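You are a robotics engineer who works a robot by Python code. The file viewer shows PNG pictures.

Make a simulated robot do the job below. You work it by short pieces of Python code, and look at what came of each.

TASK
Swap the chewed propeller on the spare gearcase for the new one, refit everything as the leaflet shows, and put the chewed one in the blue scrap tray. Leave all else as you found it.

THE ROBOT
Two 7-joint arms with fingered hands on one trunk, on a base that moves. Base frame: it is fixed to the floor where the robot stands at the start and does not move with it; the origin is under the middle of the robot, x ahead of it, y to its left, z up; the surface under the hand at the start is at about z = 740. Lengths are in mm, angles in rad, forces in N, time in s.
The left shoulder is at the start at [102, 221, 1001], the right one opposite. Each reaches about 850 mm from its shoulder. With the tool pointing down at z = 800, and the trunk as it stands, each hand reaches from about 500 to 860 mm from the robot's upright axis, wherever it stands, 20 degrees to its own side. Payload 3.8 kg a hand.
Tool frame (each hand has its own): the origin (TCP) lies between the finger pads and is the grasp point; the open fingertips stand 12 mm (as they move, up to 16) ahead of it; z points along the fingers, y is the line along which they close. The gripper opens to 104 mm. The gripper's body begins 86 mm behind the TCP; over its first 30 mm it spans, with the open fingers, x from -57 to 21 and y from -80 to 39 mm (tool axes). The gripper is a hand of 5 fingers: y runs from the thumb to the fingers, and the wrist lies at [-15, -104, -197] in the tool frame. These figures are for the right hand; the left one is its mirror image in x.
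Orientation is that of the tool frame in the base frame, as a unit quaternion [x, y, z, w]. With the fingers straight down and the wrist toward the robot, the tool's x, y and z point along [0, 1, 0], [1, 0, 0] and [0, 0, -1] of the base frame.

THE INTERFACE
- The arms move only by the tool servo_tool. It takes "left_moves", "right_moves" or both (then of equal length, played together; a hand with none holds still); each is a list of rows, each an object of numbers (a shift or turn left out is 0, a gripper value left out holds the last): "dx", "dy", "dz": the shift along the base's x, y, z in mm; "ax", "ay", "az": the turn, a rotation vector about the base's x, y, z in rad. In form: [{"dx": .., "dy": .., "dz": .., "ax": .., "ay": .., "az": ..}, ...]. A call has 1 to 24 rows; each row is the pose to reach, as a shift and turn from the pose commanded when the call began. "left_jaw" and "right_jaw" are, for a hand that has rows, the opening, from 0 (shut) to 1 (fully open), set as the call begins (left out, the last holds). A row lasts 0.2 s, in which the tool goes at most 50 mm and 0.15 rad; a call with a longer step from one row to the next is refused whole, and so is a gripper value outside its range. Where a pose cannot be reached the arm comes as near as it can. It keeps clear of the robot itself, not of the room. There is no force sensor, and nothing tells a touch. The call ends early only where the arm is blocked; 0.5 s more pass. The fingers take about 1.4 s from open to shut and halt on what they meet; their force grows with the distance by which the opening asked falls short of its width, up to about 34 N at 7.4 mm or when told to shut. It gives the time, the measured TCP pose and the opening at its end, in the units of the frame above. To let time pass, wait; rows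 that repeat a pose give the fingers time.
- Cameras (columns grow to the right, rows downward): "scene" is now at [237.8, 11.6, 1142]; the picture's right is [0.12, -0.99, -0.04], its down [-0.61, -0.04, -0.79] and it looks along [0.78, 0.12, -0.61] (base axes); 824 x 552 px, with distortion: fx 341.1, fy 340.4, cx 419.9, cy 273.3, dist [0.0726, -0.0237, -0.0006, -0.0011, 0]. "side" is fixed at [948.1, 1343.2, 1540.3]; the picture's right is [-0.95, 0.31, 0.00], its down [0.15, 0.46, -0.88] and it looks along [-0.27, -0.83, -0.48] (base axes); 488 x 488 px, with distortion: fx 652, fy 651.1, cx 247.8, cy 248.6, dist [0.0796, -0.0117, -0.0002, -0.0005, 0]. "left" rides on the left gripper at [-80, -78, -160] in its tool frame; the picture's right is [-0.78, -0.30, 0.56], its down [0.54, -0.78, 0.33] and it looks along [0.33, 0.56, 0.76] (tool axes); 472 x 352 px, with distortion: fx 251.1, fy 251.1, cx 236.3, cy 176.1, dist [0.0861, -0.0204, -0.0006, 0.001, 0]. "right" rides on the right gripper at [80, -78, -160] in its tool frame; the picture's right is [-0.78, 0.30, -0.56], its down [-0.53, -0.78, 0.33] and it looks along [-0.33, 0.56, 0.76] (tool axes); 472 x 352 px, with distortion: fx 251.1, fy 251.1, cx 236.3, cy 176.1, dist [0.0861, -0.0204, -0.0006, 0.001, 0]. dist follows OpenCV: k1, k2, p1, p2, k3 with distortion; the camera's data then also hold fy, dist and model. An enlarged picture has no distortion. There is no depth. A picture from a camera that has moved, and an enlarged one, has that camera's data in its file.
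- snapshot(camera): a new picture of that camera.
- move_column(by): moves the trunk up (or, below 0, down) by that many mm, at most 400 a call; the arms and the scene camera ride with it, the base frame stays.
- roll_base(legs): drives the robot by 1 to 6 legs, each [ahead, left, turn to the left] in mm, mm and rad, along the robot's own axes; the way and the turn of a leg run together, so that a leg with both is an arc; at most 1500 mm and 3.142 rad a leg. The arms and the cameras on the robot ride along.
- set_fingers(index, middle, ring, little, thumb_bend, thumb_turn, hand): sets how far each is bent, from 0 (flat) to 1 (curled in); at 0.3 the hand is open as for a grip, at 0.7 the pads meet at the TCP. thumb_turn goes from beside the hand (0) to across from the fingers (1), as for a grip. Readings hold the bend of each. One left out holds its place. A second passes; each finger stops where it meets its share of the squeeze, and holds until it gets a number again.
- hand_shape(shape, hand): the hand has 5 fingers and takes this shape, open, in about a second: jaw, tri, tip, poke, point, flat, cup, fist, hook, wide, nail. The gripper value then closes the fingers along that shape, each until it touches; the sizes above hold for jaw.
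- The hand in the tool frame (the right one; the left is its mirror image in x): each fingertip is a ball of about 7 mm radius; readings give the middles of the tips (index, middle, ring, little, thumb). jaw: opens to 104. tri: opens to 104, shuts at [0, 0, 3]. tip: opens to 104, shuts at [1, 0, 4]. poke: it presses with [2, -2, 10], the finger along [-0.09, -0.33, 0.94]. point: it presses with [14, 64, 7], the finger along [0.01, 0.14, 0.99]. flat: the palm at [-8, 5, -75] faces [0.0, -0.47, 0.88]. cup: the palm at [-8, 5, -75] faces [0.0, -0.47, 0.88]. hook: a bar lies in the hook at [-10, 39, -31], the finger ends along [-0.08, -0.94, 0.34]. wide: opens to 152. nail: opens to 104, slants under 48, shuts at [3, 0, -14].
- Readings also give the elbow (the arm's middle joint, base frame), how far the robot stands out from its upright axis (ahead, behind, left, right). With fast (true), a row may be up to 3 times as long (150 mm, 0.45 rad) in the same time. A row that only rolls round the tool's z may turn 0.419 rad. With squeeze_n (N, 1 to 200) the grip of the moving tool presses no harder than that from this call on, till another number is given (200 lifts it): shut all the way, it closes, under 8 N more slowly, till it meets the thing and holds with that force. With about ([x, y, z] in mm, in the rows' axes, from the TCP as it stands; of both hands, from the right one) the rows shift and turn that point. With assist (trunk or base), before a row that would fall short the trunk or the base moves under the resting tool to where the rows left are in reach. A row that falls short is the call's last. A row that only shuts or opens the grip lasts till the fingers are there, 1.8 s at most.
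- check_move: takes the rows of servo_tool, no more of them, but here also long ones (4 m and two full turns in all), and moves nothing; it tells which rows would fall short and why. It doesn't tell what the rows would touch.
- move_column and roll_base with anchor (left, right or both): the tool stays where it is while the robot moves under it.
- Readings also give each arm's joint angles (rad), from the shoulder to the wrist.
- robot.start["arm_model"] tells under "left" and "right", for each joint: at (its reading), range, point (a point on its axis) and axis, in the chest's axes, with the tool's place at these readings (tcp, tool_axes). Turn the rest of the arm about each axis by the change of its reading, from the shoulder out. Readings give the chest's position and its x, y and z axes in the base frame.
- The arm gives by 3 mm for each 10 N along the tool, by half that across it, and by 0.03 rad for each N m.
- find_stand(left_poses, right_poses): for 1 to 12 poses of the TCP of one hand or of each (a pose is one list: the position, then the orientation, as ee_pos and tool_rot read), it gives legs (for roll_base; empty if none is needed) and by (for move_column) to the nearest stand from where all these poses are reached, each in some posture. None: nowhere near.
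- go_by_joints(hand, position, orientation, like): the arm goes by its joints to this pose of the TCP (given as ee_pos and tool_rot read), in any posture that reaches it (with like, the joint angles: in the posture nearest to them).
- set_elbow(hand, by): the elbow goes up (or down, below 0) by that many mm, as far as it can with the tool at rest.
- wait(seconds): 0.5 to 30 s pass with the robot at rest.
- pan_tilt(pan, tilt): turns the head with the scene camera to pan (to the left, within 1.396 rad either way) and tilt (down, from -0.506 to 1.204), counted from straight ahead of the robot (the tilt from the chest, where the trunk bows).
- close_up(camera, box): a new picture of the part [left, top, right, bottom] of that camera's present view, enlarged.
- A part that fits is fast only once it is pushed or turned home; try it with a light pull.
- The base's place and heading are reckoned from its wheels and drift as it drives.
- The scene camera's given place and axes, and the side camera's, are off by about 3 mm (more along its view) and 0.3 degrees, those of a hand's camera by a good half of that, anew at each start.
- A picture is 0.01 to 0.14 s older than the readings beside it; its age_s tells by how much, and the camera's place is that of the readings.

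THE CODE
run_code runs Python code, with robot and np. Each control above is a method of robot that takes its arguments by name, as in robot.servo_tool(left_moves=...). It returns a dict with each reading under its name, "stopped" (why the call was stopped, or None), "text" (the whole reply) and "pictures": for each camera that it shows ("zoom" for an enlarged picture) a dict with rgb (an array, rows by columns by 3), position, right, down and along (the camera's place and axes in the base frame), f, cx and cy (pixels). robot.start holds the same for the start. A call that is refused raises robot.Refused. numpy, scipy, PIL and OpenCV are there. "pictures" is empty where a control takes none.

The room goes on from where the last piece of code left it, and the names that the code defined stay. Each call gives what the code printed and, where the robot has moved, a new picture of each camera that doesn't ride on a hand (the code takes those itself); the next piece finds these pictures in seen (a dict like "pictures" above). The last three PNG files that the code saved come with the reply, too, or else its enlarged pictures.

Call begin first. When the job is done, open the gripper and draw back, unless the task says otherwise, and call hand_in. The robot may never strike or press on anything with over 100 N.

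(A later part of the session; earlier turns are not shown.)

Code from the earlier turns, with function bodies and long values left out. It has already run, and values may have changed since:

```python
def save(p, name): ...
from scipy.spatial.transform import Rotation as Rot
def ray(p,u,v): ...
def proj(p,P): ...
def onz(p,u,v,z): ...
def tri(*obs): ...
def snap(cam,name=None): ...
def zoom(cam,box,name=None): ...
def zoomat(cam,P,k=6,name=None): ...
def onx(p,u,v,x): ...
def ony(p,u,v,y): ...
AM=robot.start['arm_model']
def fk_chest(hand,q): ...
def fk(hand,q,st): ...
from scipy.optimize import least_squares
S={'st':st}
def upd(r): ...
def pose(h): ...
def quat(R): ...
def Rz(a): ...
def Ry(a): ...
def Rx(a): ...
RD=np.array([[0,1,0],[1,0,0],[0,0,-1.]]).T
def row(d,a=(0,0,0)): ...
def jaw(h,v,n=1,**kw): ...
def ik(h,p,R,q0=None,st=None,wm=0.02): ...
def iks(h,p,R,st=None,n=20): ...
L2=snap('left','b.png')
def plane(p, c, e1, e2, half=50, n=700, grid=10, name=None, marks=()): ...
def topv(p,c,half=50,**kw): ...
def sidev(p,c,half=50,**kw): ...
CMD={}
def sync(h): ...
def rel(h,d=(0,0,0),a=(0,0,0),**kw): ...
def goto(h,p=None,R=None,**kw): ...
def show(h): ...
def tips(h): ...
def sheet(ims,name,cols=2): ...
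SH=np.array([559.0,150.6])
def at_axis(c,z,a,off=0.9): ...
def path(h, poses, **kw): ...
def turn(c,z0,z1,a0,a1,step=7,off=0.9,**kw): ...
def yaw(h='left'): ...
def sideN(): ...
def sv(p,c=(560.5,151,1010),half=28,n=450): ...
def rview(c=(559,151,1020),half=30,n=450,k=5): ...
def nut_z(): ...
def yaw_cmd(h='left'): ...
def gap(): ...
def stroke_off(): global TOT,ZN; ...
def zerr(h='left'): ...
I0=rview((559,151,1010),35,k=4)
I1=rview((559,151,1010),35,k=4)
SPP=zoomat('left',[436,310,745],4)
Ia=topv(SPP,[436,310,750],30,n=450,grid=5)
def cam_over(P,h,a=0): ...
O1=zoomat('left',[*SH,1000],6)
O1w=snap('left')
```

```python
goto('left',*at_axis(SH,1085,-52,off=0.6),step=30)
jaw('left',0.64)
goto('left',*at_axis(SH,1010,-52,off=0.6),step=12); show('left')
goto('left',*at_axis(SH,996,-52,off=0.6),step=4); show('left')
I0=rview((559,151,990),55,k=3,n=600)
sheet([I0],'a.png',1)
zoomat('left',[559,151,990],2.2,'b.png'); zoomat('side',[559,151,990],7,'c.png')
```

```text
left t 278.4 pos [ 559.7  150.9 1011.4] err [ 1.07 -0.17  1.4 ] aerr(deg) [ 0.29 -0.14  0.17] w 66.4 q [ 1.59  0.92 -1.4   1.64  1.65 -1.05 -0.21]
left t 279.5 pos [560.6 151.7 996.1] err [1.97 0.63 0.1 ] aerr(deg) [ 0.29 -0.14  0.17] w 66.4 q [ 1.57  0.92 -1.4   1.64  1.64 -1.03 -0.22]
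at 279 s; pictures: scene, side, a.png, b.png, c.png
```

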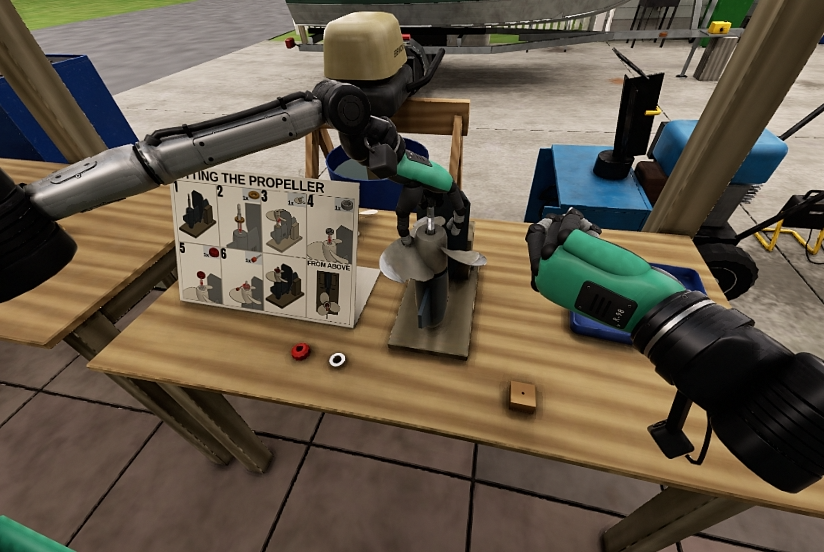

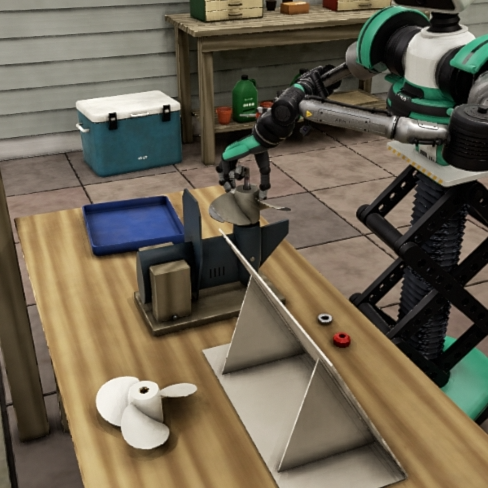

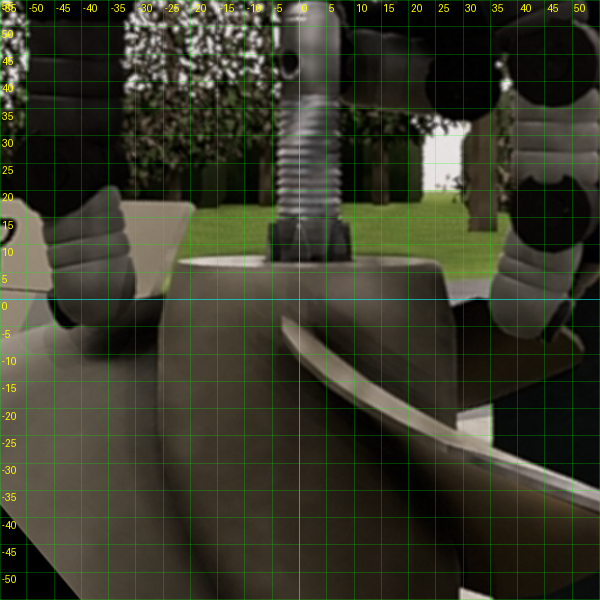

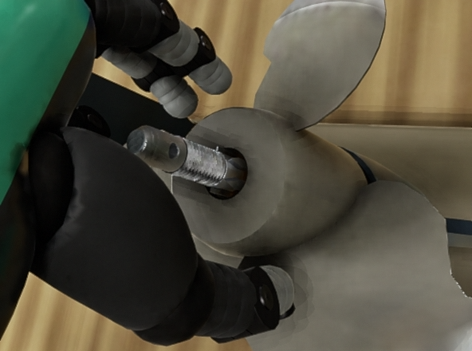

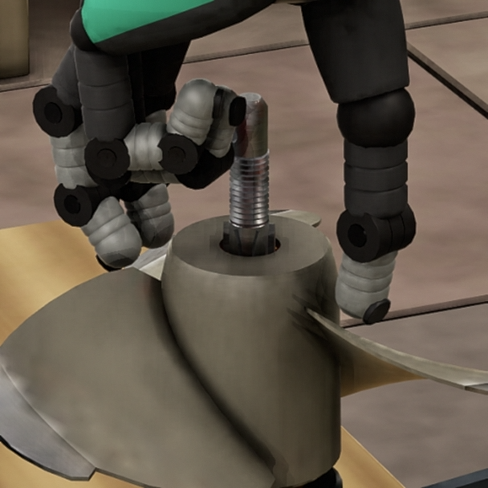

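```python
jaw('left',0.585)
goto('left',*at_axis(SH,990,-53,off=0.8),step=2); show('left'); print(S['st']['left_fingertips'])
I0=rview((559,151,990),55,k=3,n=450)
r=jaw('left',0.0,n=6,squeeze_n=20); show('left'); print(r['left_fingertips'])
I1=rview((559,151,990),55,k=3,n=450)
rel('left',(0,0,12),step=2,hold=1); show('left'); print(S['st']['left_fingertips'])
I2=rview((559,151,965),70,k=2.5,n=450)
sheet([I0,I1,I2],'a.png',3)
zoomat('left',[559,151,1000],2.2,'b.png'); zoomat('side',[559,151,970],6,'c.png')
```

```text
left t 281.3 pos [558.1 150.1 992.9] err [-0.42 -1.14  2.9 ] aerr(deg) [ 0.29 -0.14  0.2 ] w 62.1 q [ 1.56  0.91 -1.4   1.63  1.65 -1.03 -0.24]
[[-8.8, 36.9, 3.2], [9.0, 37.0, 3.9], [25.1, -7.0, -55.2], [36.1, -8.5, -62.9], [-1.4, -39.0, 2.4]]
left t 283.1 pos [559.  149.  991.5] err [ 0.48 -2.24  1.5 ] aerr(deg) [ 0.29 -0.14  0.09] w 43.8 q [ 1.56  0.91 -1.4   1.63  1.64 -1.03 -0.24]
[[-9.3, 27.4, 4.4], [9.3, 28.6, 4.1], [24.5, -7.4, -62.8], [35.3, -6.9, -69.3], [-1.9, -32.8, 2.8]]
left t 284.8 pos [ 558.9  149.9 1000. ] err [ 0.38 -1.34 -2.  ] aerr(deg) [ 0.15 -0.07  0.09] w 43.3 q [ 1.58  0.91 -1.41  1.63  1.66 -1.03 -0.24]
[[-9.3, 27.4, 4.4], [9.3, 28.6, 4.1], [25.1, -3.7, -66.0], [37.4, -6.0, -69.5], [-2.2, -32.3, 3.7]]
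at 285 s; pictures: scene, side, a.png, b.png, c.png
```

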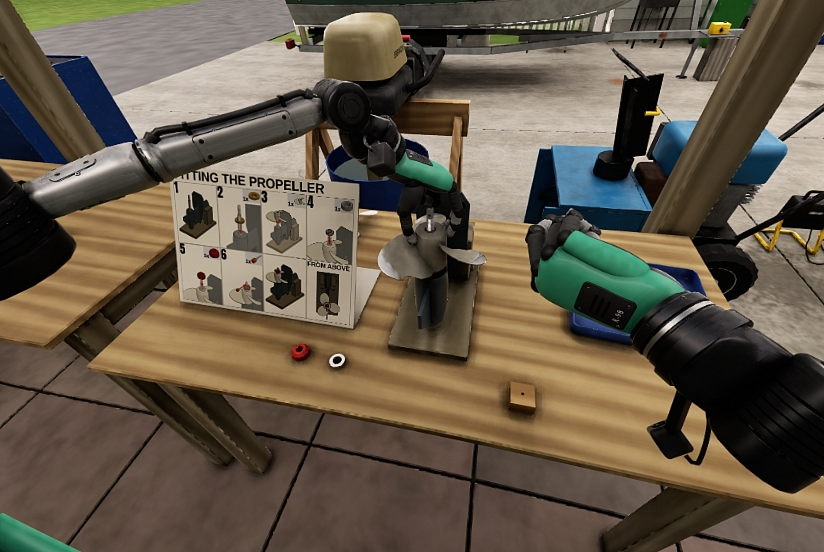

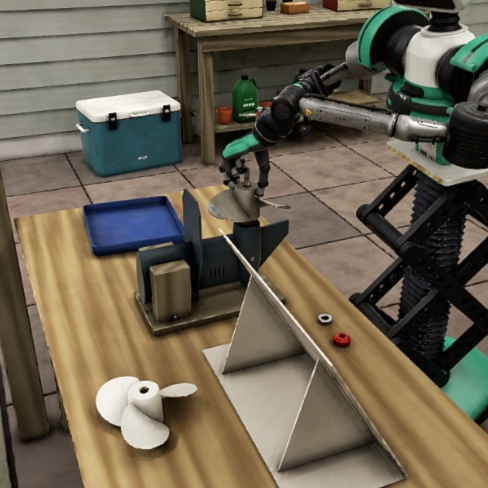

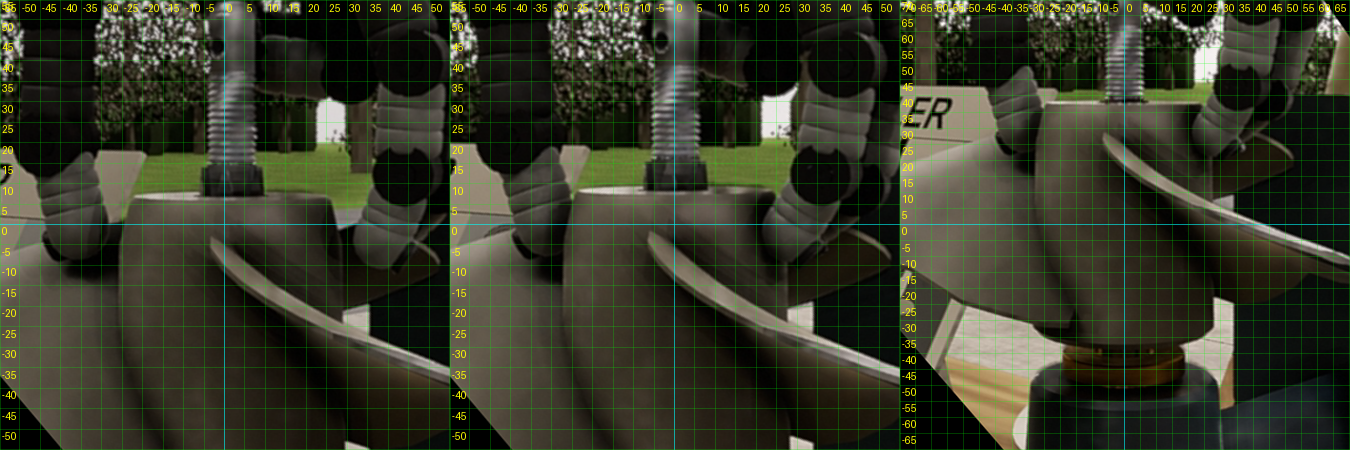

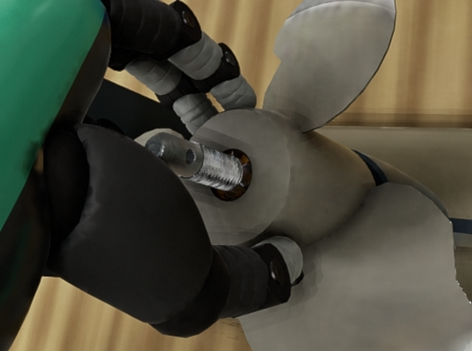

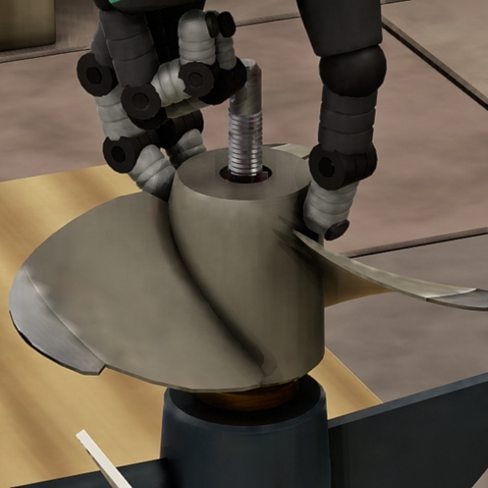

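```python
ims=[]
for dz in (30,50,65):
    rel('left',(0,0,dz),step=4); show('left')
    ims.append(rview((559,151,1000),110,k=1.8,n=450))
sheet(ims,'a.png',3)
zoomat('left',CMD['left'][0]-[0,0,5],2.2,'b.png'); zoomat('side',[559,151,1020],4,'c.png')
```

```text
left t 286.7 pos [ 558.1  150.1 1029.9] err [-0.42 -1.14 -2.1 ] aerr(deg) [ 0.22  0.07 -0.06] w 42.9 q [ 1.62  0.9  -1.38  1.62  1.68 -1.09 -0.24]
left t 289.8 pos [ 559.1  150.6 1081.4] err [ 0.58 -0.64 -0.6 ] aerr(deg) [ 0.04 -0.11  0.2 ] w 42.4 q [ 1.69  0.88 -1.34  1.58  1.73 -1.19 -0.23]
left t 293.7 pos [ 560.3  152.8 1149.4] err [1.78 1.56 2.4 ] aerr(deg) [ 0.14 -0.07  0.2 ] w 42.5 q [ 1.79  0.82 -1.27  1.49  1.76 -1.33 -0.22]
at 294 s; pictures: scene, side, a.png, b.png, c.png
```

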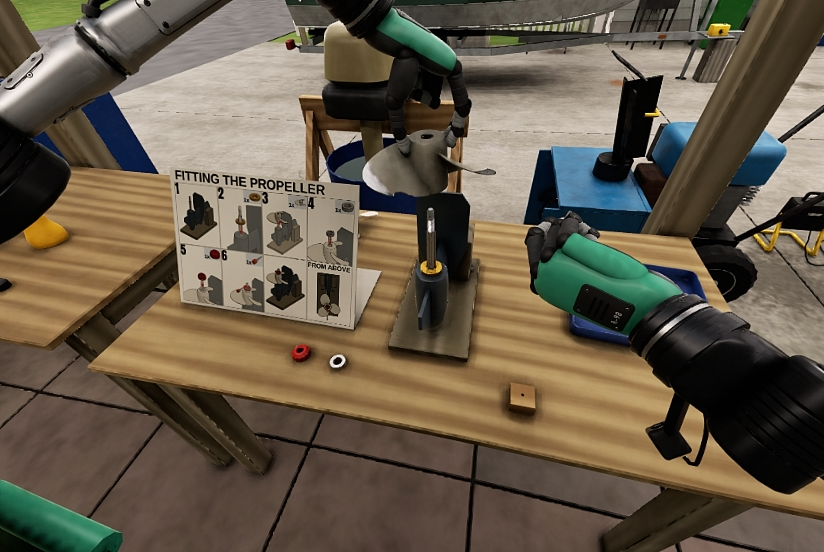

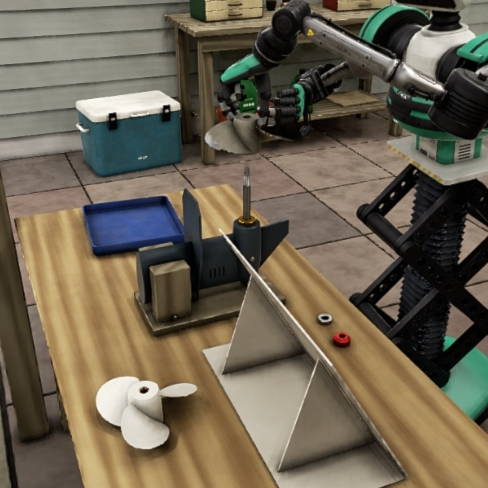

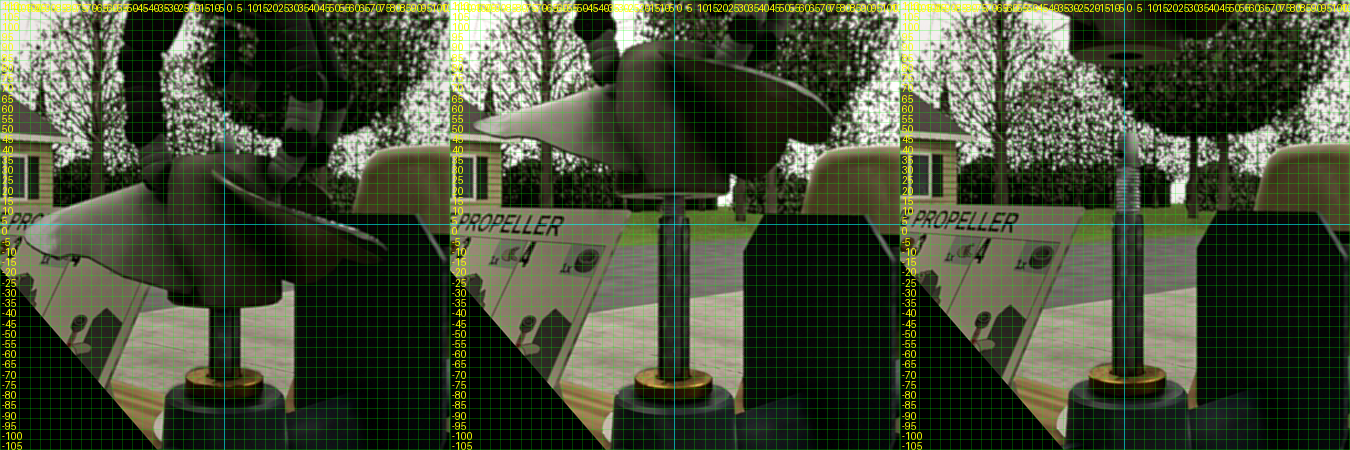

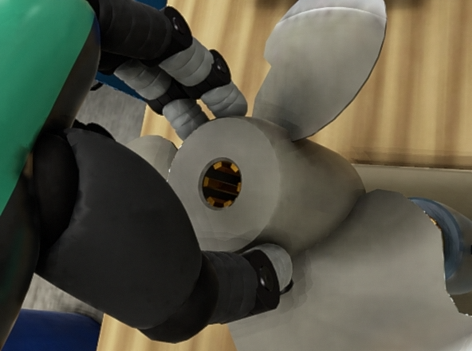

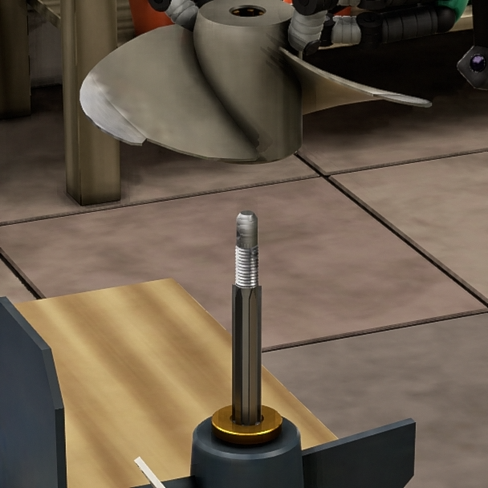

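```python
OLDREF=zoomat('left',CMD['left'][0]+[0,0,6],5); OLDPOSE=pose('left')
sd=snap('side')
print('post',onz(sd,30,440,0))
for uv in [(355,213),(353,298),(345,251),(380,205),(440,400),(487,420)]: print(uv,ony(sd,*uv,-100),ony(sd,*uv,0),ony(sd,*uv,100))
upd(robot.pan_tilt(pan=0.0,tilt=1.2)); F0=snap('scene','a.png')
zoom('side',[320,120,488,430],'b.png')
print(robot.find_stand(left_poses=[[755,-250,810]+quat(Rz(-30)@RD),[755,-250,950]+quat(Rz(-30)@RD)])['text'])
print(robot.find_stand(left_poses=[[852,487,800]+quat(Rz(0)@RD),[852,487,1100]+quat(Rz(0)@RD)])['text'])
```

```text
post [1120.7  -329.02    0.  ]
(355, 213) [ 163.09 -100.    757.67] [217.49   0.   811.9 ] [271.88 100.   866.13]
(353, 298) [ 144.89 -100.    475.32] [200.55   0.   549.11] [256.2  100.   622.91]
(345, 251) [ 183.92 -100.    641.72] [236.87  -0.   703.98] [289.82 100.   766.24]
(380, 205) [  88.3  -100.    770.76] [147.87   0.   824.08] [207.45 100.   877.4 ]
(440, 400) [-226.56 -100.    -20.44] [-145.17    0.     87.71] [-63.78 100.   195.85]
(487, 420) [-444.89 -100.   -174.17] [-348.37    0.    -55.38] [-251.85  100.     63.42]
legs: [[150.0, -225.0, 0.0]]
by: -100.0
legs: [[150.0, 225.0, 0.0], [0.0, 0.0, -0.262]]
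by: -100.0
at 295 s; pictures: scene, side, a.png, b.png
```

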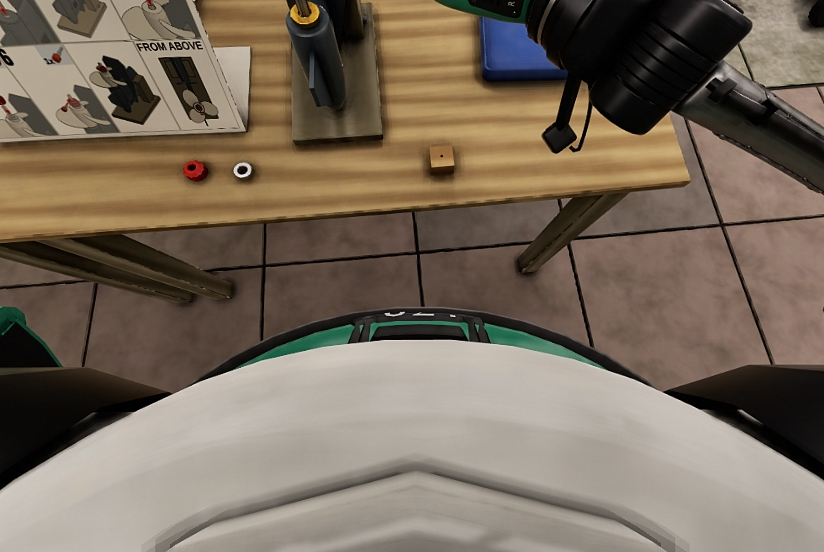

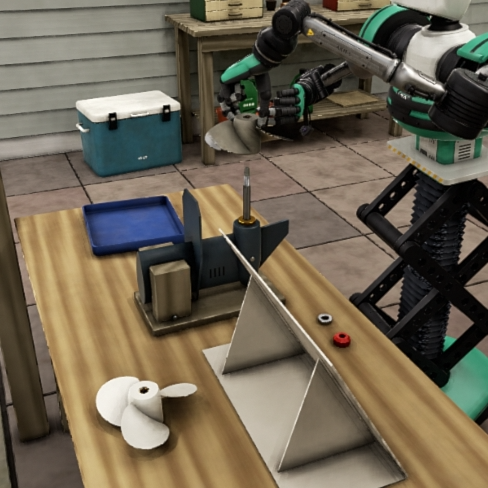

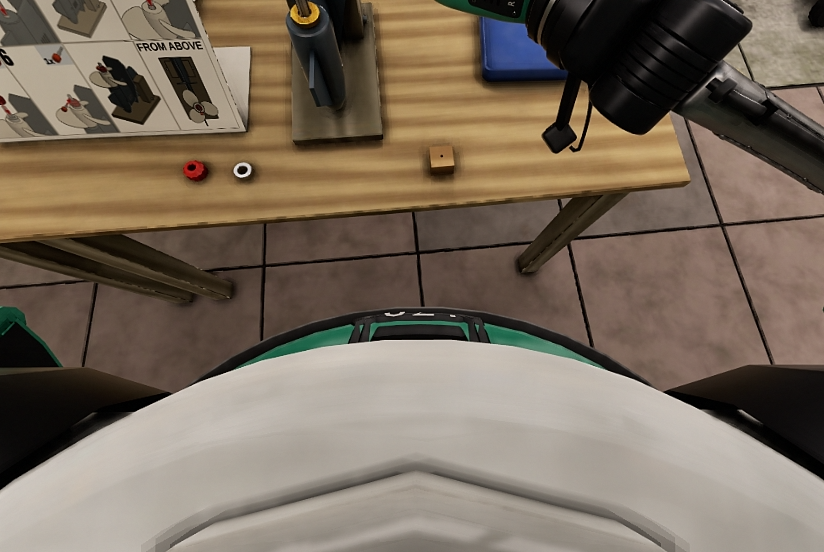

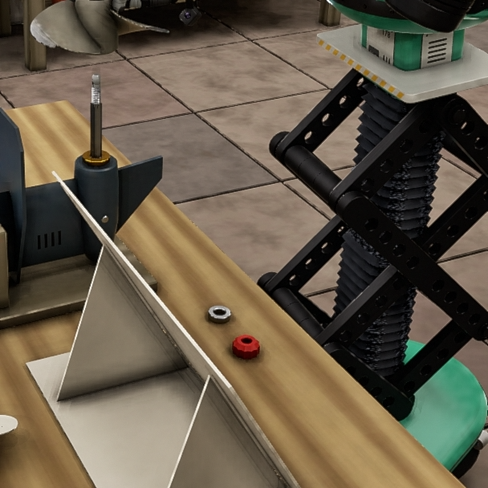

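```python
print('legs',onz(F0,231,290,0),onz(F0,188,298,0),onz(F0,523,266,0))
print('edge',onz(F0,0,237,740),onz(F0,400,205,740),onz(F0,689,181,740))
print(S['st']['chest position'],S['st']['chest axes'],S['st']['trunk travel left (down, up)'])
def fake(bx,by,hd,trav):
    t=(trav-100)/150; cx=63.5+2+(4.2-63.5)*t; cz=1013.6+(1177.8-1013.6)*t; pit=0.3305+(0.114-0.3305)*t
    R=Rz(hd)@Ry(np.degrees(pit))
    return {'chest position':(Rz(hd)@[cx,0,cz]+[bx,by,0]).tolist(),'chest axes':R.T.tolist()}
def segdist(a0,a1,b0,b1):
    t=np.linspace(0,1,60)[:,None]; A_=a0+(a1-a0)*t; B_=b0+(b1-b0)*t
    return np.linalg.norm(A_[:,None]-B_[None],axis=2).min()
LT0=np.array([670,328,1005.]); LT1=np.array([632,734,1005.])
q0=[1.6,0.9,-1.4,1.3,1.5,-1.0,0]
for b in [(60,-330,0,250),(60,-330,0,170),(80,-380,0,200)]:
    st_=fake(*b)
    for a in (-53,-20,0):
        q,e1,e2,m=ik('left',np.array([755,-250,812.]),Rz(a)@RD,q0,st_); print(b,a,q,round(e1,1),round(m,2),fk('left',q,st_)[2][[3,5]].round(0).tolist())
print()
for b in [(110,266,5,250),(110,266,5,170),(110,266,5,100),(110,200,-15,170),(110,350,-20,170),(110,350,-20,250),(110,450,-45,250),(110,450,-45,170)]:
    st_=fake(*b)
    for a in (-30,0,30):
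        q,e1,e2,m=ik('left',np.array([852,487,805.]),Rz(a)@RD,q0,st_); pts=fk('left',q,st_)[2]; print(b,a,q,round(e1,1),round(m,2),pts[[3,5]].round(0).tolist(),round(segdist(pts[3],pts[5],LT0,LT1)))
```

```text
legs [389.89 715.28   0.  ] [359.73 865.74   0.  ] [ 484.76 -405.18    0.  ]
edge [310.8  680.82 740.  ] [374.6   34.74 740.  ] [ 415.72 -468.77  740.  ]
[0.1, -0.1, 1190.0] [[0.9948, 0.0, -0.1014], [0.0, 1.0, -0.0001], [0.1014, 0.0001, 0.9948]] [-259.0, 197.0]
(60, -330, 0, 250) -53 [ 1.33  0.04 -0.93  0.29  1.4  -0.95 -0.95] 0.3 0.25 [[386.0, -120.0, 1087.0], [704.0, -158.0, 1009.0]]
(60, -330, 0, 250) -20 [ 1.22  0.27 -1.16  0.87  0.91 -0.85  0.24] 0.0 0.67 [[368.0, -58.0, 1053.0], [662.0, -200.0, 1009.0]]
(60, -330, 0, 250) 0 [ 1.23  0.24 -1.22  0.91  0.64 -0.97  0.78] 0.0 0.64 [[371.0, -67.0, 1055.0], [651.0, -235.0, 1009.0]]
(60, -330, 0, 170) -53 [ 1.43  0.38 -1.08  0.99  1.38 -1.08 -0.49] 0.0 0.78 [[403.0, -24.0, 994.0], [704.0, -158.0, 1009.0]]
(60, -330, 0, 170) -20 [ 1.44  0.45 -1.21  1.25  0.95 -1.05  0.43] 0.0 0.86 [[397.0, -5.0, 994.0], [662.0, -200.0, 1009.0]]
(60, -330, 0, 170) 0 [ 1.5   0.42 -1.31  1.27  0.77 -1.18  0.9 ] 0.0 0.82 [[404.0, -16.0, 1005.0], [651.0, -235.0, 1009.0]]
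(80, -380, 0, 200) -53 [ 1.29  0.48 -1.01  1.03  1.39 -1.06 -0.59] 0.0 0.88 [[394.0, -48.0, 1007.0], [704.0, -158.0, 1009.0]]
(80, -380, 0, 200) -20 [ 1.28  0.56 -1.13  1.3   0.93 -1.    0.35] 0.0 0.96 [[382.0, -26.0, 1006.0], [662.0, -200.0, 1009.0]]
(80, -380, 0, 200) 0 [ 1.33  0.54 -1.23  1.35  0.72 -1.13  0.85] 0.0 0.88 [[390.0, -34.0, 1014.0], [651.0, -235.0, 1009.0]]

(110, 266, 5, 250) -30 [ 1.35  0.09 -1.01  0.19  1.42 -0.73 -0.75] 20.3 0.16 [[417.0, 516.0, 1092.0], [732.0, 544.0, 1002.0]] 20
(110, 266, 5, 250) 0 [ 1.36  0.03 -1.15  0.2   1.04 -0.66  0.11] 7.5 0.16 [[418.0, 496.0, 1092.0], [735.0, 501.0, 1001.0]] 19
(110, 266, 5, 250) 30 [ 1.37 -0.05 -1.3   0.19  0.69 -0.81  0.95] 11.8 0.16 [[418.0, 472.0, 1092.0], [733.0, 451.0, 1001.0]] 17
(110, 266, 5, 170) -30 [ 1.5   0.28 -0.99  0.59  1.28 -1.   -0.46] 0.0 0.56 [[441.0, 573.0, 1012.0], [769.0, 552.0, 1002.0]] 3
(110, 266, 5, 170) 0 [ 1.48  0.36 -1.15  0.88  0.89 -1.01  0.43] 0.0 0.76 [[431.0, 594.0, 1003.0], [748.0, 502.0, 1002.0]] 3
(110, 266, 5, 170) 30 [ 1.55  0.24 -1.28  0.8   0.68 -1.21  1.07] 0.0 0.65 [[445.0, 561.0, 1016.0], [754.0, 448.0, 1002.0]] 3
(110, 266, 5, 100) -30 [ 1.67  0.46 -1.08  0.95  1.32 -1.12 -0.23] 0.0 0.87 [[452.0, 626.0, 953.0], [769.0, 552.0, 1002.0]] 22
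(110, 266, 5, 100) 0 [ 1.71  0.5  -1.23  1.14  0.99 -1.16  0.55] 0.0 0.85 [[449.0, 634.0, 960.0], [748.0, 502.0, 1002.0]] 17
(110, 266, 5, 100) 30 [ 1.82  0.39 -1.41  1.08  0.86 -1.36  1.15] 0.0 0.65 [[465.0, 604.0, 982.0], [754.0, 448.0, 1002.0]] 10
(110, 200, -15, 170) -30 [ 1.11  1.03 -0.71  1.12  1.39 -1.03 -0.39] 0.0 0.98 [[442.0, 589.0, 993.0], [769.0, 552.0, 1002.0]] 7
(110, 200, -15, 170) 0 [ 1.2   1.12 -0.97  1.34  1.03 -0.98  0.49] 0.0 1.03 [[434.0, 603.0, 1012.0], [748.0, 502.0, 1002.0]] 2
(110, 200, -15, 170) 30 [ 1.38  1.06 -1.2   1.35  0.79 -1.23  1.16] 0.0 0.78 [[455.0, 585.0, 1022.0], [754.0, 448.0, 1002.0]] 5
(110, 350, -20, 170) -30 [ 1.19  1.04 -0.92  1.37  1.22 -0.96  0.06] 0.0 1.04 [[478.0, 707.0, 999.0], [769.0, 552.0, 1002.0]] 5
(110, 350, -20, 170) 0 [ 1.31  1.04 -1.12  1.49  0.86 -1.1   0.86] 0.0 0.9 [[486.0, 702.0, 1012.0], [748.0, 502.0, 1002.0]] 3
(110, 350, -20, 170) 30 [ 1.51  0.93 -1.38  1.42  0.76 -1.39  1.44] 0.0 0.62 [[512.0, 669.0, 1029.0], [754.0, 448.0, 1002.0]] 9
(110, 350, -20, 250) -30 [ 0.94  0.78 -0.76  1.04  1.11 -0.86 -0.14] 0.0 1.01 [[461.0, 661.0, 1039.0], [769.0, 552.0, 1002.0]] 12
(110, 350, -20, 250) 0 [ 1.    0.81 -0.96  1.18  0.7  -0.96  0.76] 0.0 1.05 [[465.0, 664.0, 1049.0], [748.0, 502.0, 1002.0]] 13
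(110, 350, -20, 250) 30 [ 1.14  0.7  -1.14  1.09  0.55 -1.24  1.35] 0.0 0.77 [[485.0, 628.0, 1059.0], [754.0, 448.0, 1002.0]] 18
(110, 450, -45, 250) -30 [ 0.35  1.39 -0.56  1.46  1.16 -0.62  0.41] 0.0 1.05 [[528.0, 747.0, 1114.0], [769.0, 552.0, 1002.0]] 51
(110, 450, -45, 250) 0 [ 0.57  1.35 -0.77  1.55  0.73 -0.94  1.22] 0.0 0.97 [[536.0, 732.0, 1106.0], [748.0, 502.0, 1002.0]] 43
(110, 450, -45, 250) 30 [ 0.92  1.23 -1.1   1.46  0.69 -1.31  1.69] 0.0 0.7 [[556.0, 693.0, 1098.0], [754.0, 448.0, 1002.0]] 43
(110, 450, -45, 170) -30 [ 0.81  1.71 -0.9   1.69  1.37 -0.63  0.45] 0.0 0.82 [[531.0, 755.0, 1106.0], [769.0, 552.0, 1002.0]] 49
(110, 450, -45, 170) 0 [ 0.43  1.66 -0.49  1.78  0.96 -0.97  1.25] 0.0 0.73 [[543.0, 742.0, 1097.0], [748.0, 502.0, 1002.0]] 41
(110, 450, -45, 170) 30 [ 1.2   1.44 -1.14  1.71  0.82 -1.44  1.66] 0.0 0.56 [[565.0, 712.0, 1055.0], [754.0, 448.0, 1002.0]] 27
at 295 s; pictures: none, as the robot has not moved
```

```python
upd(robot.pan_tilt(pan=0.15,tilt=0.65))
def roll(legs,**kw):
    b0=np.array(S['st']['robot x, y, heading'])
    r=upd(robot.roll_base(legs=legs,**kw)); print(r['robot x, y, heading'],r['stopped'])
    sync('left'); sync('right'); return r
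r=roll([[50,-350,0]]); show('left'); show('right')
sc=snap('scene'); topv(sc,[755,-250,765],200,grid=50,name='a.png')
zoomat('left',CMD['left'][0]-[0,0,5],2.2,'b.png')
```

```text
[48.7, -357.8, -0.002] None
left t 298.9 pos [ 610.6 -203.6 1146.9] err [0. 0. 0.] aerr(deg) [0. 0. 0.] w 42.4 q [ 1.79  0.82 -1.27  1.49  1.76 -1.33 -0.22]
right t 298.9 pos [ 520.5 -387.3 1094.6] err [0. 0. 0.] aerr(deg) [0. 0. 0.] w 5.5 q [ 0.63  0.93 -0.84  2.46 -0.03 -0.57 -0.55]
at 299 s; pictures: scene, side, a.png, b.png
```

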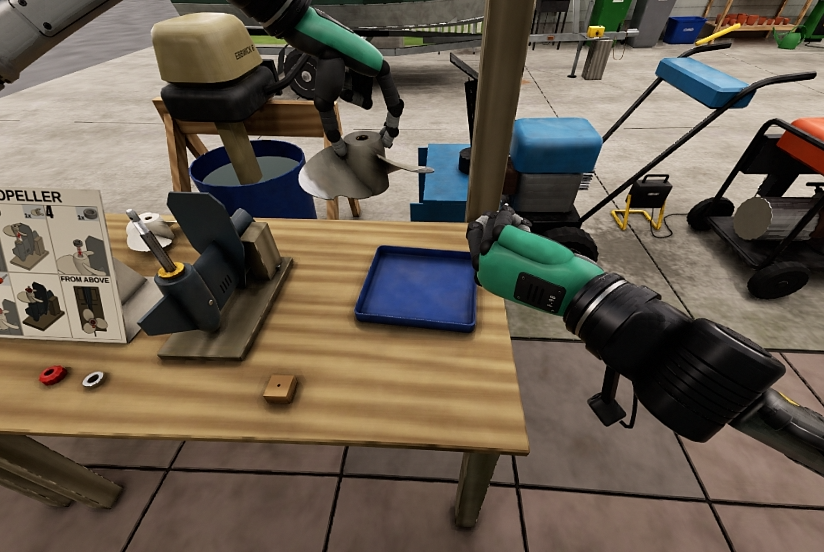

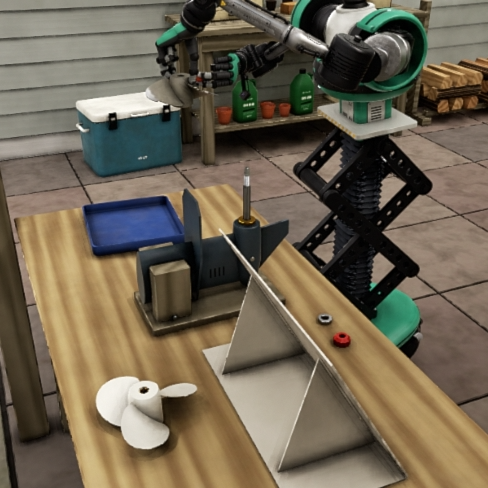

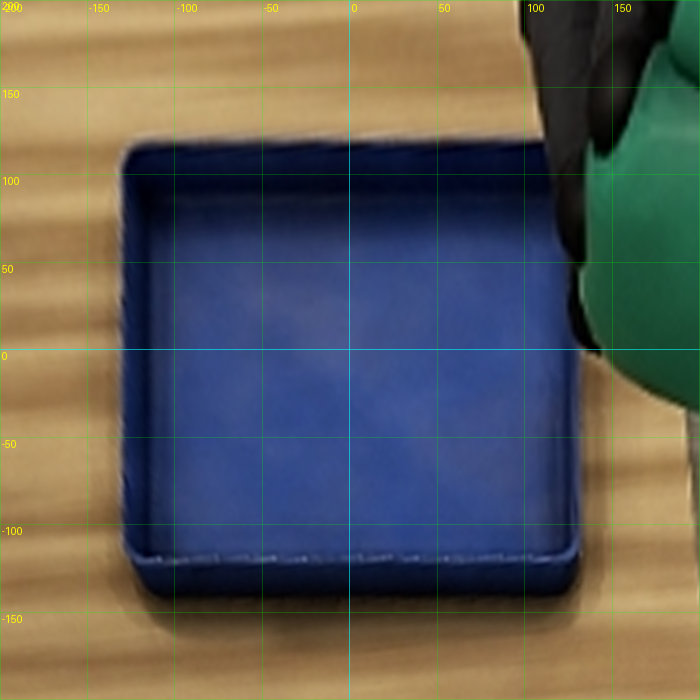

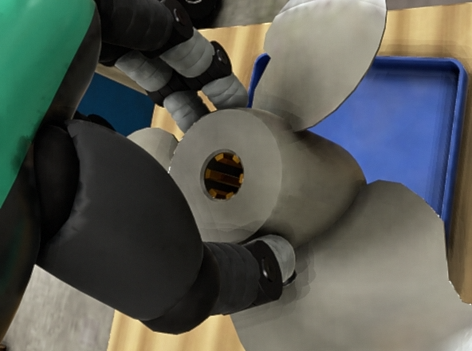

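```python
def chk(h,poses):
    p0,R0=CMD[h]
    rows=[row(np.array(p,float)-p0,Rot.from_matrix(R@R0.T).as_rotvec()) for p,R in poses]
    t=robot.check_move(**{h+'_moves':rows})['text']; print(t); return t
Rt=Rz(-12)@RD
chk('left',[((750,-250,950),Rt),((750,-250,805),Rt)])
goto('left',(750,-250,950),Rt,step=15,astep=0.06); show('left')
goto('left',(750,-250,830),step=12); show('left')
zoomat('side',[750,-250,790],4,'a.png'); zoomat('scene',[750,-250,790],3,'b.png')
```

```text
every row is in reach
left fingertips at the last pose, as now bent (base frame): [[774.0, -267.0, 802.0], [778.0, -250.0, 802.0], [751.0, -228.0, 873.0], [751.0, -215.0, 877.0], [716.0, -248.0, 804.0]]
left t 302.9 pos [ 749.2 -252.9  950. ] err [-0.8 -2.9  0. ] aerr(deg) [-0.06  0.25 -0.25] w 41.1 q [ 1.58  0.41 -1.54  1.04  1.2  -0.95  0.52]
left t 305.3 pos [ 749.9 -255.6  831.9] err [-0.1 -5.6  1.9] aerr(deg) [-0.06  0.25 -0.25] w 41.0 q [ 1.4   0.32 -1.58  0.85  1.14 -0.74  0.5 ]
at 305 s; pictures: scene, side, a.png, b.png
```

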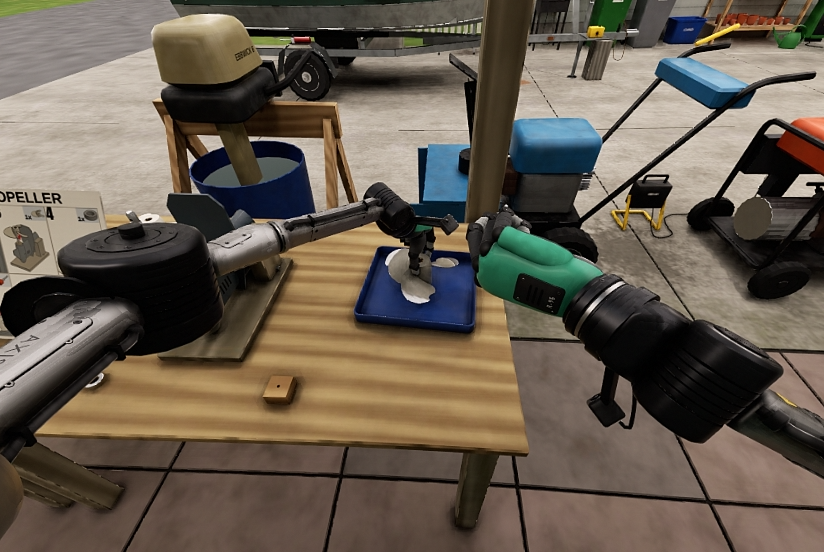

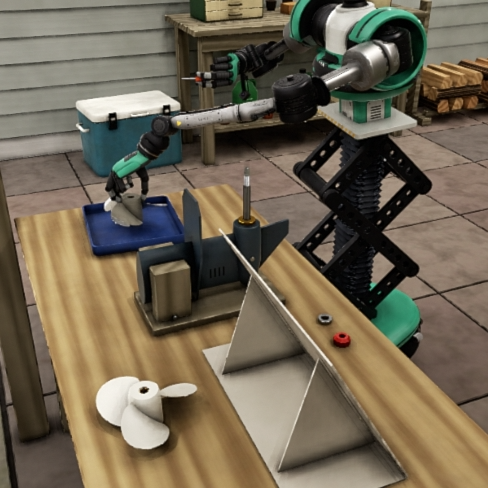

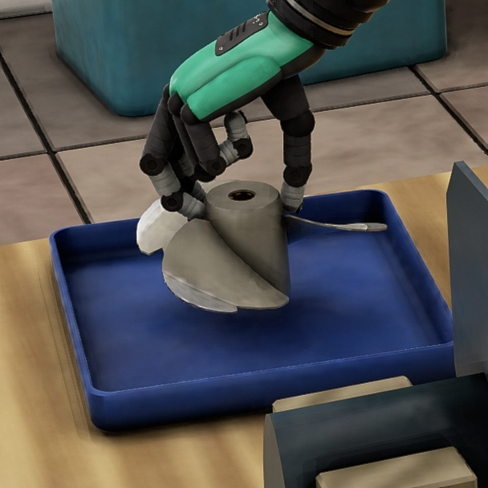

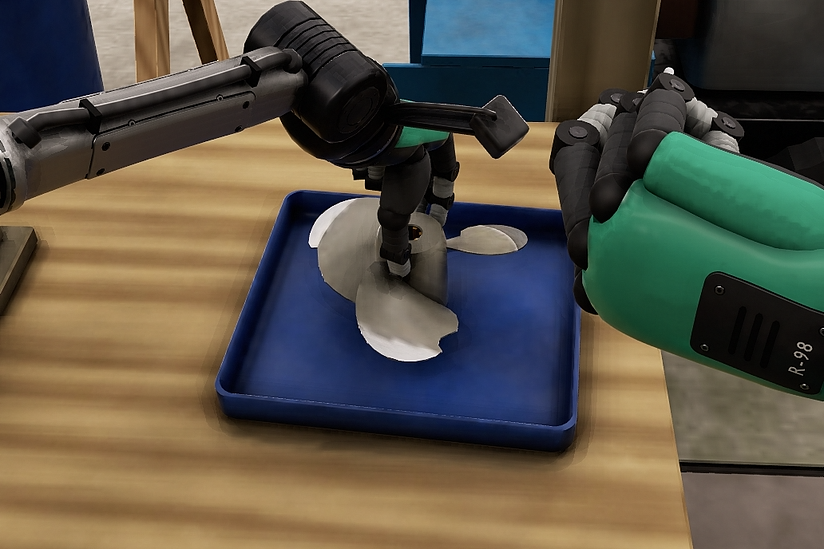

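```python
goto('left',(752,-246,818),step=4)
for z in (815,812,810,808,806):
    goto('left',(752,-246,z),hold=1); e=zerr(); print(z,np.round(e,1))
    if min(e)>3: break
zoomat('side',[750,-250,790],4,'a.png'); zoomat('left',CMD['left'][0]-[0,0,25],2,'b.png')
```

```text
815 [1.1 1.2]
812 [ 0.8 -0.1]
810 [1.  1.5]
808 [2.3 1.8]
806 [3.6 4.5]
at 310 s; pictures: scene, side, a.png, b.png
```

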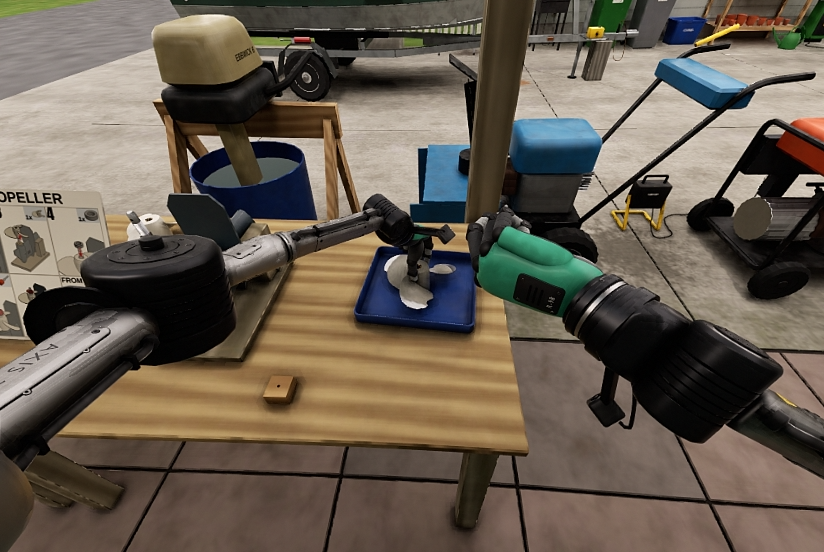

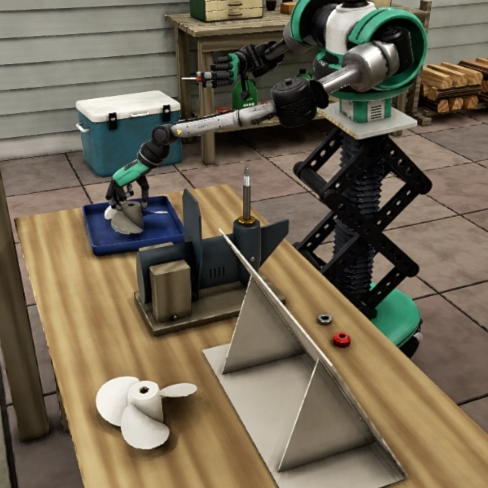

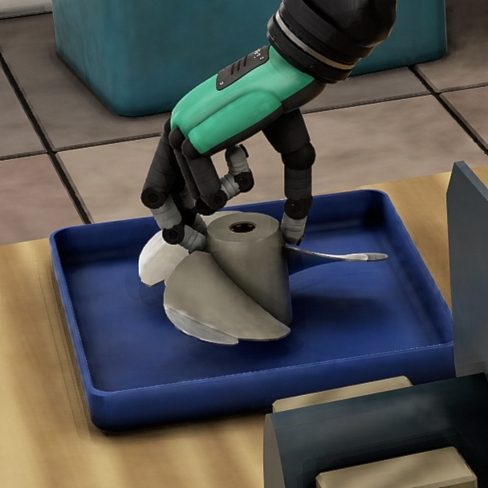

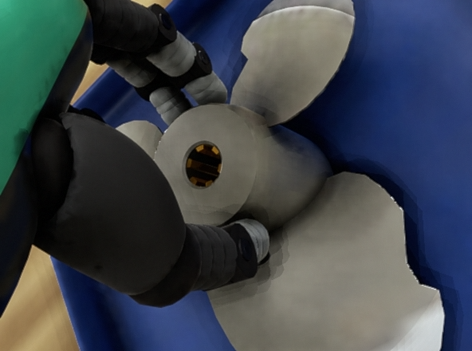

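```python
goto('left',(752,-246,809.5),hold=1)
jaw('left',0.58,n=2)
goto('left',(752,-246,850),step=6)
zoomat('left',[752,-250,790],2,'b.png')
goto('left',(700,-200,1000),step=30)
goto('left',(600,-150,1150),RD,step=30); show('left')
zoomat('side',[750,-250,790],4,'a.png')
# stands for the new propeller: highest forearm over the leaflet
def ikup(p,R,st_,q0,w=0.01):
    h='left'; rg=np.array(AM[h]['range']); mid=rg.mean(1); half=(rg[:,1]-rg[:,0])/2
    def f(q):
        pp,RR,pts=fk(h,q,st_)
        return np.r_[(pp-p)/5,Rot.from_matrix(RR@R.T).as_rotvec()*40,0.2*((q-mid)/half)**3,w*0.2*(1500-pts[3][2])/2]
    s=least_squares(f,np.clip(q0,rg[:,0]+.01,rg[:,1]-.01),bounds=(rg[:,0],rg[:,1])); q=s.x
    pp,RR,pts=fk(h,q,st_); return q,np.linalg.norm(pp-p),np.minimum(q-rg[:,0],rg[:,1]-q).min(),pts
for b in [(80,400,-30,260),(80,400,-45,260),(80,400,-45,320),(80,450,-60,260),(80,450,-60,320),(60,450,-85,260),(60,450,-85,320),(100,450,-85,320)]:
    st_=fake(*b)
    for a in (-30,0,30):
        q,e1,m,pts=ikup(np.array([852,487,805.]),Rz(a)@RD,st_,np.array([1.2,1.2,-1.4,1.3,1.2,-0.9,0.5])); print(b,a,q,round(e1,1),round(m,2),pts[[1,3,5]].round(0).tolist(),round(segdist(pts[3],pts[5],LT0,LT1)))
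```

```text
left t 317.7 pos [ 598.  -154.6 1150.1] err [-2.  -4.6  0.1] aerr(deg) [ 0.08 -0.24 -0.  ] w 62.7 q [ 1.89  0.95 -1.39  1.79  1.29 -1.46  0.84]
(80, 400, -30, 260) -30 [ 1.61  0.94 -2.13  1.    1.93 -0.4  -0.04] 0.0 0.44 [[227.0, 571.0, 1185.0], [502.0, 667.0, 1158.0], [769.0, 552.0, 1002.0]] 60
(80, 400, -30, 260) 0 [ 1.71  0.88 -2.28  1.13  1.19 -0.57  1.2 ] 0.0 0.29 [[227.0, 571.0, 1185.0], [509.0, 650.0, 1175.0], [748.0, 502.0, 1002.0]] 55
(80, 400, -30, 260) 30 [ 1.68  0.72 -2.28  1.01  1.21 -0.91  1.68] 0.0 0.29 [[227.0, 571.0, 1185.0], [518.0, 605.0, 1169.0], [754.0, 448.0, 1002.0]] 55
(80, 400, -45, 260) -30 [ 1.39  1.44 -1.82  1.26  1.63 -0.42  0.12] 0.0 0.75 [[266.0, 527.0, 1185.0], [512.0, 685.0, 1159.0], [769.0, 552.0, 1002.0]] 62
(80, 400, -45, 260) 0 [ 1.51  1.4  -1.93  1.38  0.94 -0.68  1.23] 0.0 0.63 [[266.0, 527.0, 1185.0], [518.0, 675.0, 1162.0], [748.0, 502.0, 1002.0]] 54
(80, 400, -45, 260) 30 [ 1.68  1.24 -2.15  1.32  0.97 -1.01  1.76] 0.0 0.42 [[266.0, 527.0, 1185.0], [539.0, 633.0, 1170.0], [754.0, 448.0, 1002.0]] 59
(80, 400, -45, 320) -30 [ 1.14  1.2  -1.83  0.96  1.98 -0.29 -0.16] 0.0 0.74 [[249.0, 544.0, 1254.0], [516.0, 647.0, 1191.0], [769.0, 552.0, 1002.0]] 71
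(80, 400, -45, 320) 0 [ 1.31  1.17 -2.04  1.1   0.98 -0.5   1.33] 0.0 0.53 [[249.0, 544.0, 1254.0], [524.0, 635.0, 1204.0], [748.0, 502.0, 1002.0]] 63
(80, 400, -45, 320) 30 [ 1.35  1.02 -2.09  1.    1.04 -0.85  1.78] 0.0 0.47 [[249.0, 544.0, 1254.0], [533.0, 593.0, 1199.0], [754.0, 448.0, 1002.0]] 63
(80, 450, -60, 260) -30 [ 0.06  1.81 -0.88  1.41  2.04 -0.11  0.08] 0.0 0.76 [[292.0, 524.0, 1185.0], [553.0, 651.0, 1230.0], [769.0, 552.0, 1002.0]] 87
(80, 450, -60, 260) 0 [-0.47  2.   -0.53  1.52  0.86 -0.33  1.97] 0.0 0.56 [[292.0, 524.0, 1185.0], [567.0, 591.0, 1263.0], [747.0, 502.0, 1002.0]] 77
(80, 450, -60, 260) 30 [-0.71  2.08 -0.29  1.46  1.29 -0.65  2.1 ] 0.0 0.44 [[292.0, 524.0, 1185.0], [575.0, 553.0, 1258.0], [754.0, 448.0, 1002.0]] 78
(80, 450, -60, 320) -30 [ 0.62  1.51 -1.41  1.17  1.72 -0.18  0.22] 0.0 1.06 [[281.0, 545.0, 1254.0], [547.0, 663.0, 1218.0], [769.0, 552.0, 1002.0]] 84
(80, 450, -60, 320) 0 [ 0.83  1.49 -1.57  1.29  0.81 -0.55  1.53] 0.0 1.0 [[281.0, 545.0, 1254.0], [550.0, 655.0, 1217.0], [748.0, 502.0, 1002.0]] 69
(80, 450, -60, 320) 30 [ 1.14  1.36 -1.85  1.2   0.93 -0.91  1.9 ] 0.0 0.71 [[281.0, 545.0, 1254.0], [561.0, 617.0, 1208.0], [754.0, 448.0, 1002.0]] 70
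(60, 450, -85, 260) -30 [ 0.16  1.89 -1.85  1.28  1.52  0.57  1.16] 0.0 0.68 [[284.0, 428.0, 1185.0], [568.0, 465.0, 1248.0], [769.0, 552.0, 1002.0]] 89
(60, 450, -85, 260) 0 [ 0.8   2.05 -1.99  1.45  0.64 -0.15  2.09] 0.0 0.52 [[284.0, 428.0, 1185.0], [547.0, 532.0, 1262.0], [747.0, 502.0, 1002.0]] 73
(60, 450, -85, 260) 30 [ 0.09  1.97 -1.51  1.45  1.33 -0.32  2.17] 0.0 0.6 [[284.0, 428.0, 1185.0], [564.0, 450.0, 1271.0], [754.0, 448.0, 1002.0]] 76
(60, 450, -85, 320) -30 [-0.15  1.68 -1.62  1.12  1.64  0.54  1.1 ] 0.0 0.88 [[282.0, 451.0, 1254.0], [574.0, 478.0, 1257.0], [769.0, 552.0, 1002.0]] 92
(60, 450, -85, 320) 0 [ 0.96  1.85 -2.24  1.29  0.4  -0.18  2.36] 0.0 0.32 [[282.0, 451.0, 1254.0], [563.0, 534.0, 1273.0], [747.0, 502.0, 1002.0]] 76
(60, 450, -85, 320) 30 [-0.07  1.75 -1.38  1.27  1.25 -0.39  2.24] 0.0 0.77 [[282.0, 451.0, 1254.0], [574.0, 469.0, 1277.0], [754.0, 448.0, 1002.0]] 78
(100, 450, -85, 320) -30 [-0.07  1.77 -1.69  1.34  1.85  0.56  0.84] 0.0 0.8 [[322.0, 451.0, 1254.0], [613.0, 478.0, 1282.0], [769.0, 552.0, 1002.0]] 102
(100, 450, -85, 320) 0 [ 0.93  1.94 -2.2   1.49  0.24 -0.31  2.48] 0.0 0.36 [[322.0, 451.0, 1254.0], [595.0, 552.0, 1290.0], [747.0, 502.0, 1002.0]] 82
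(100, 450, -85, 320) 30 [ 0.14  1.82 -1.55  1.47  0.98 -0.47  2.49] 0.0 0.51 [[322.0, 451.0, 1254.0], [611.0, 481.0, 1297.0], [754.0, 448.0, 1002.0]] 84
at 318 s; pictures: scene, side, b.png, a.png
```

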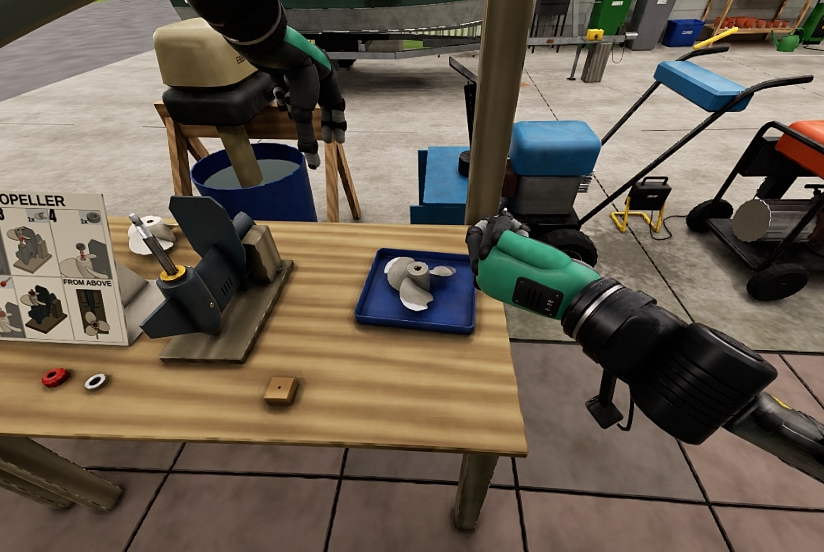

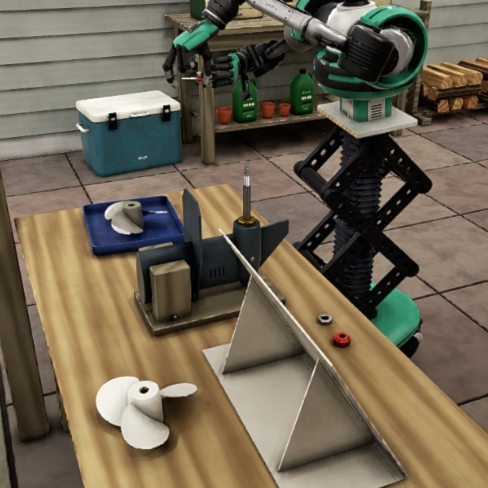

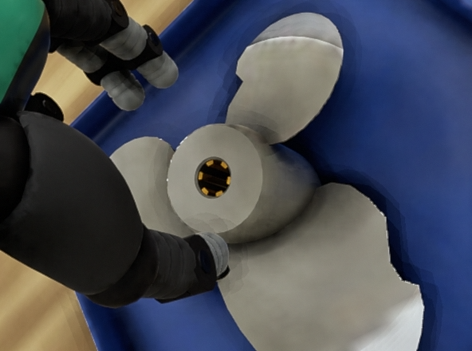

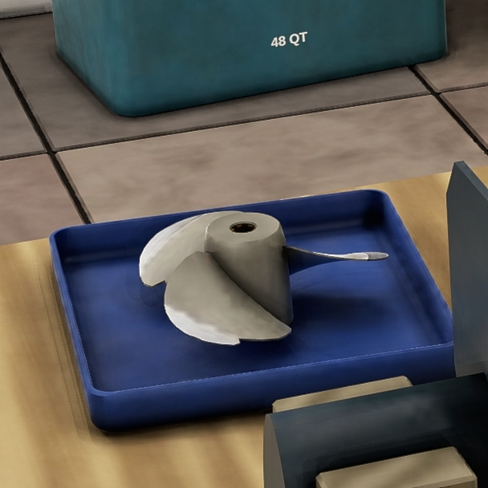

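```python
NP=zoomat('side',[852,487,790],4)
Ia=topv(NP,[852,487,801],110,n=550,grid=20)
Ib=topv(L2,[852,487,801],110,n=550,grid=20)
sheet([Ia,Ib],'a.png')
zoomat('right',CMD['right'][0]+15*CMD['right'][1][:,2],3,'b.png')
```

```text
at 318 s; pictures: a.png, b.png
```

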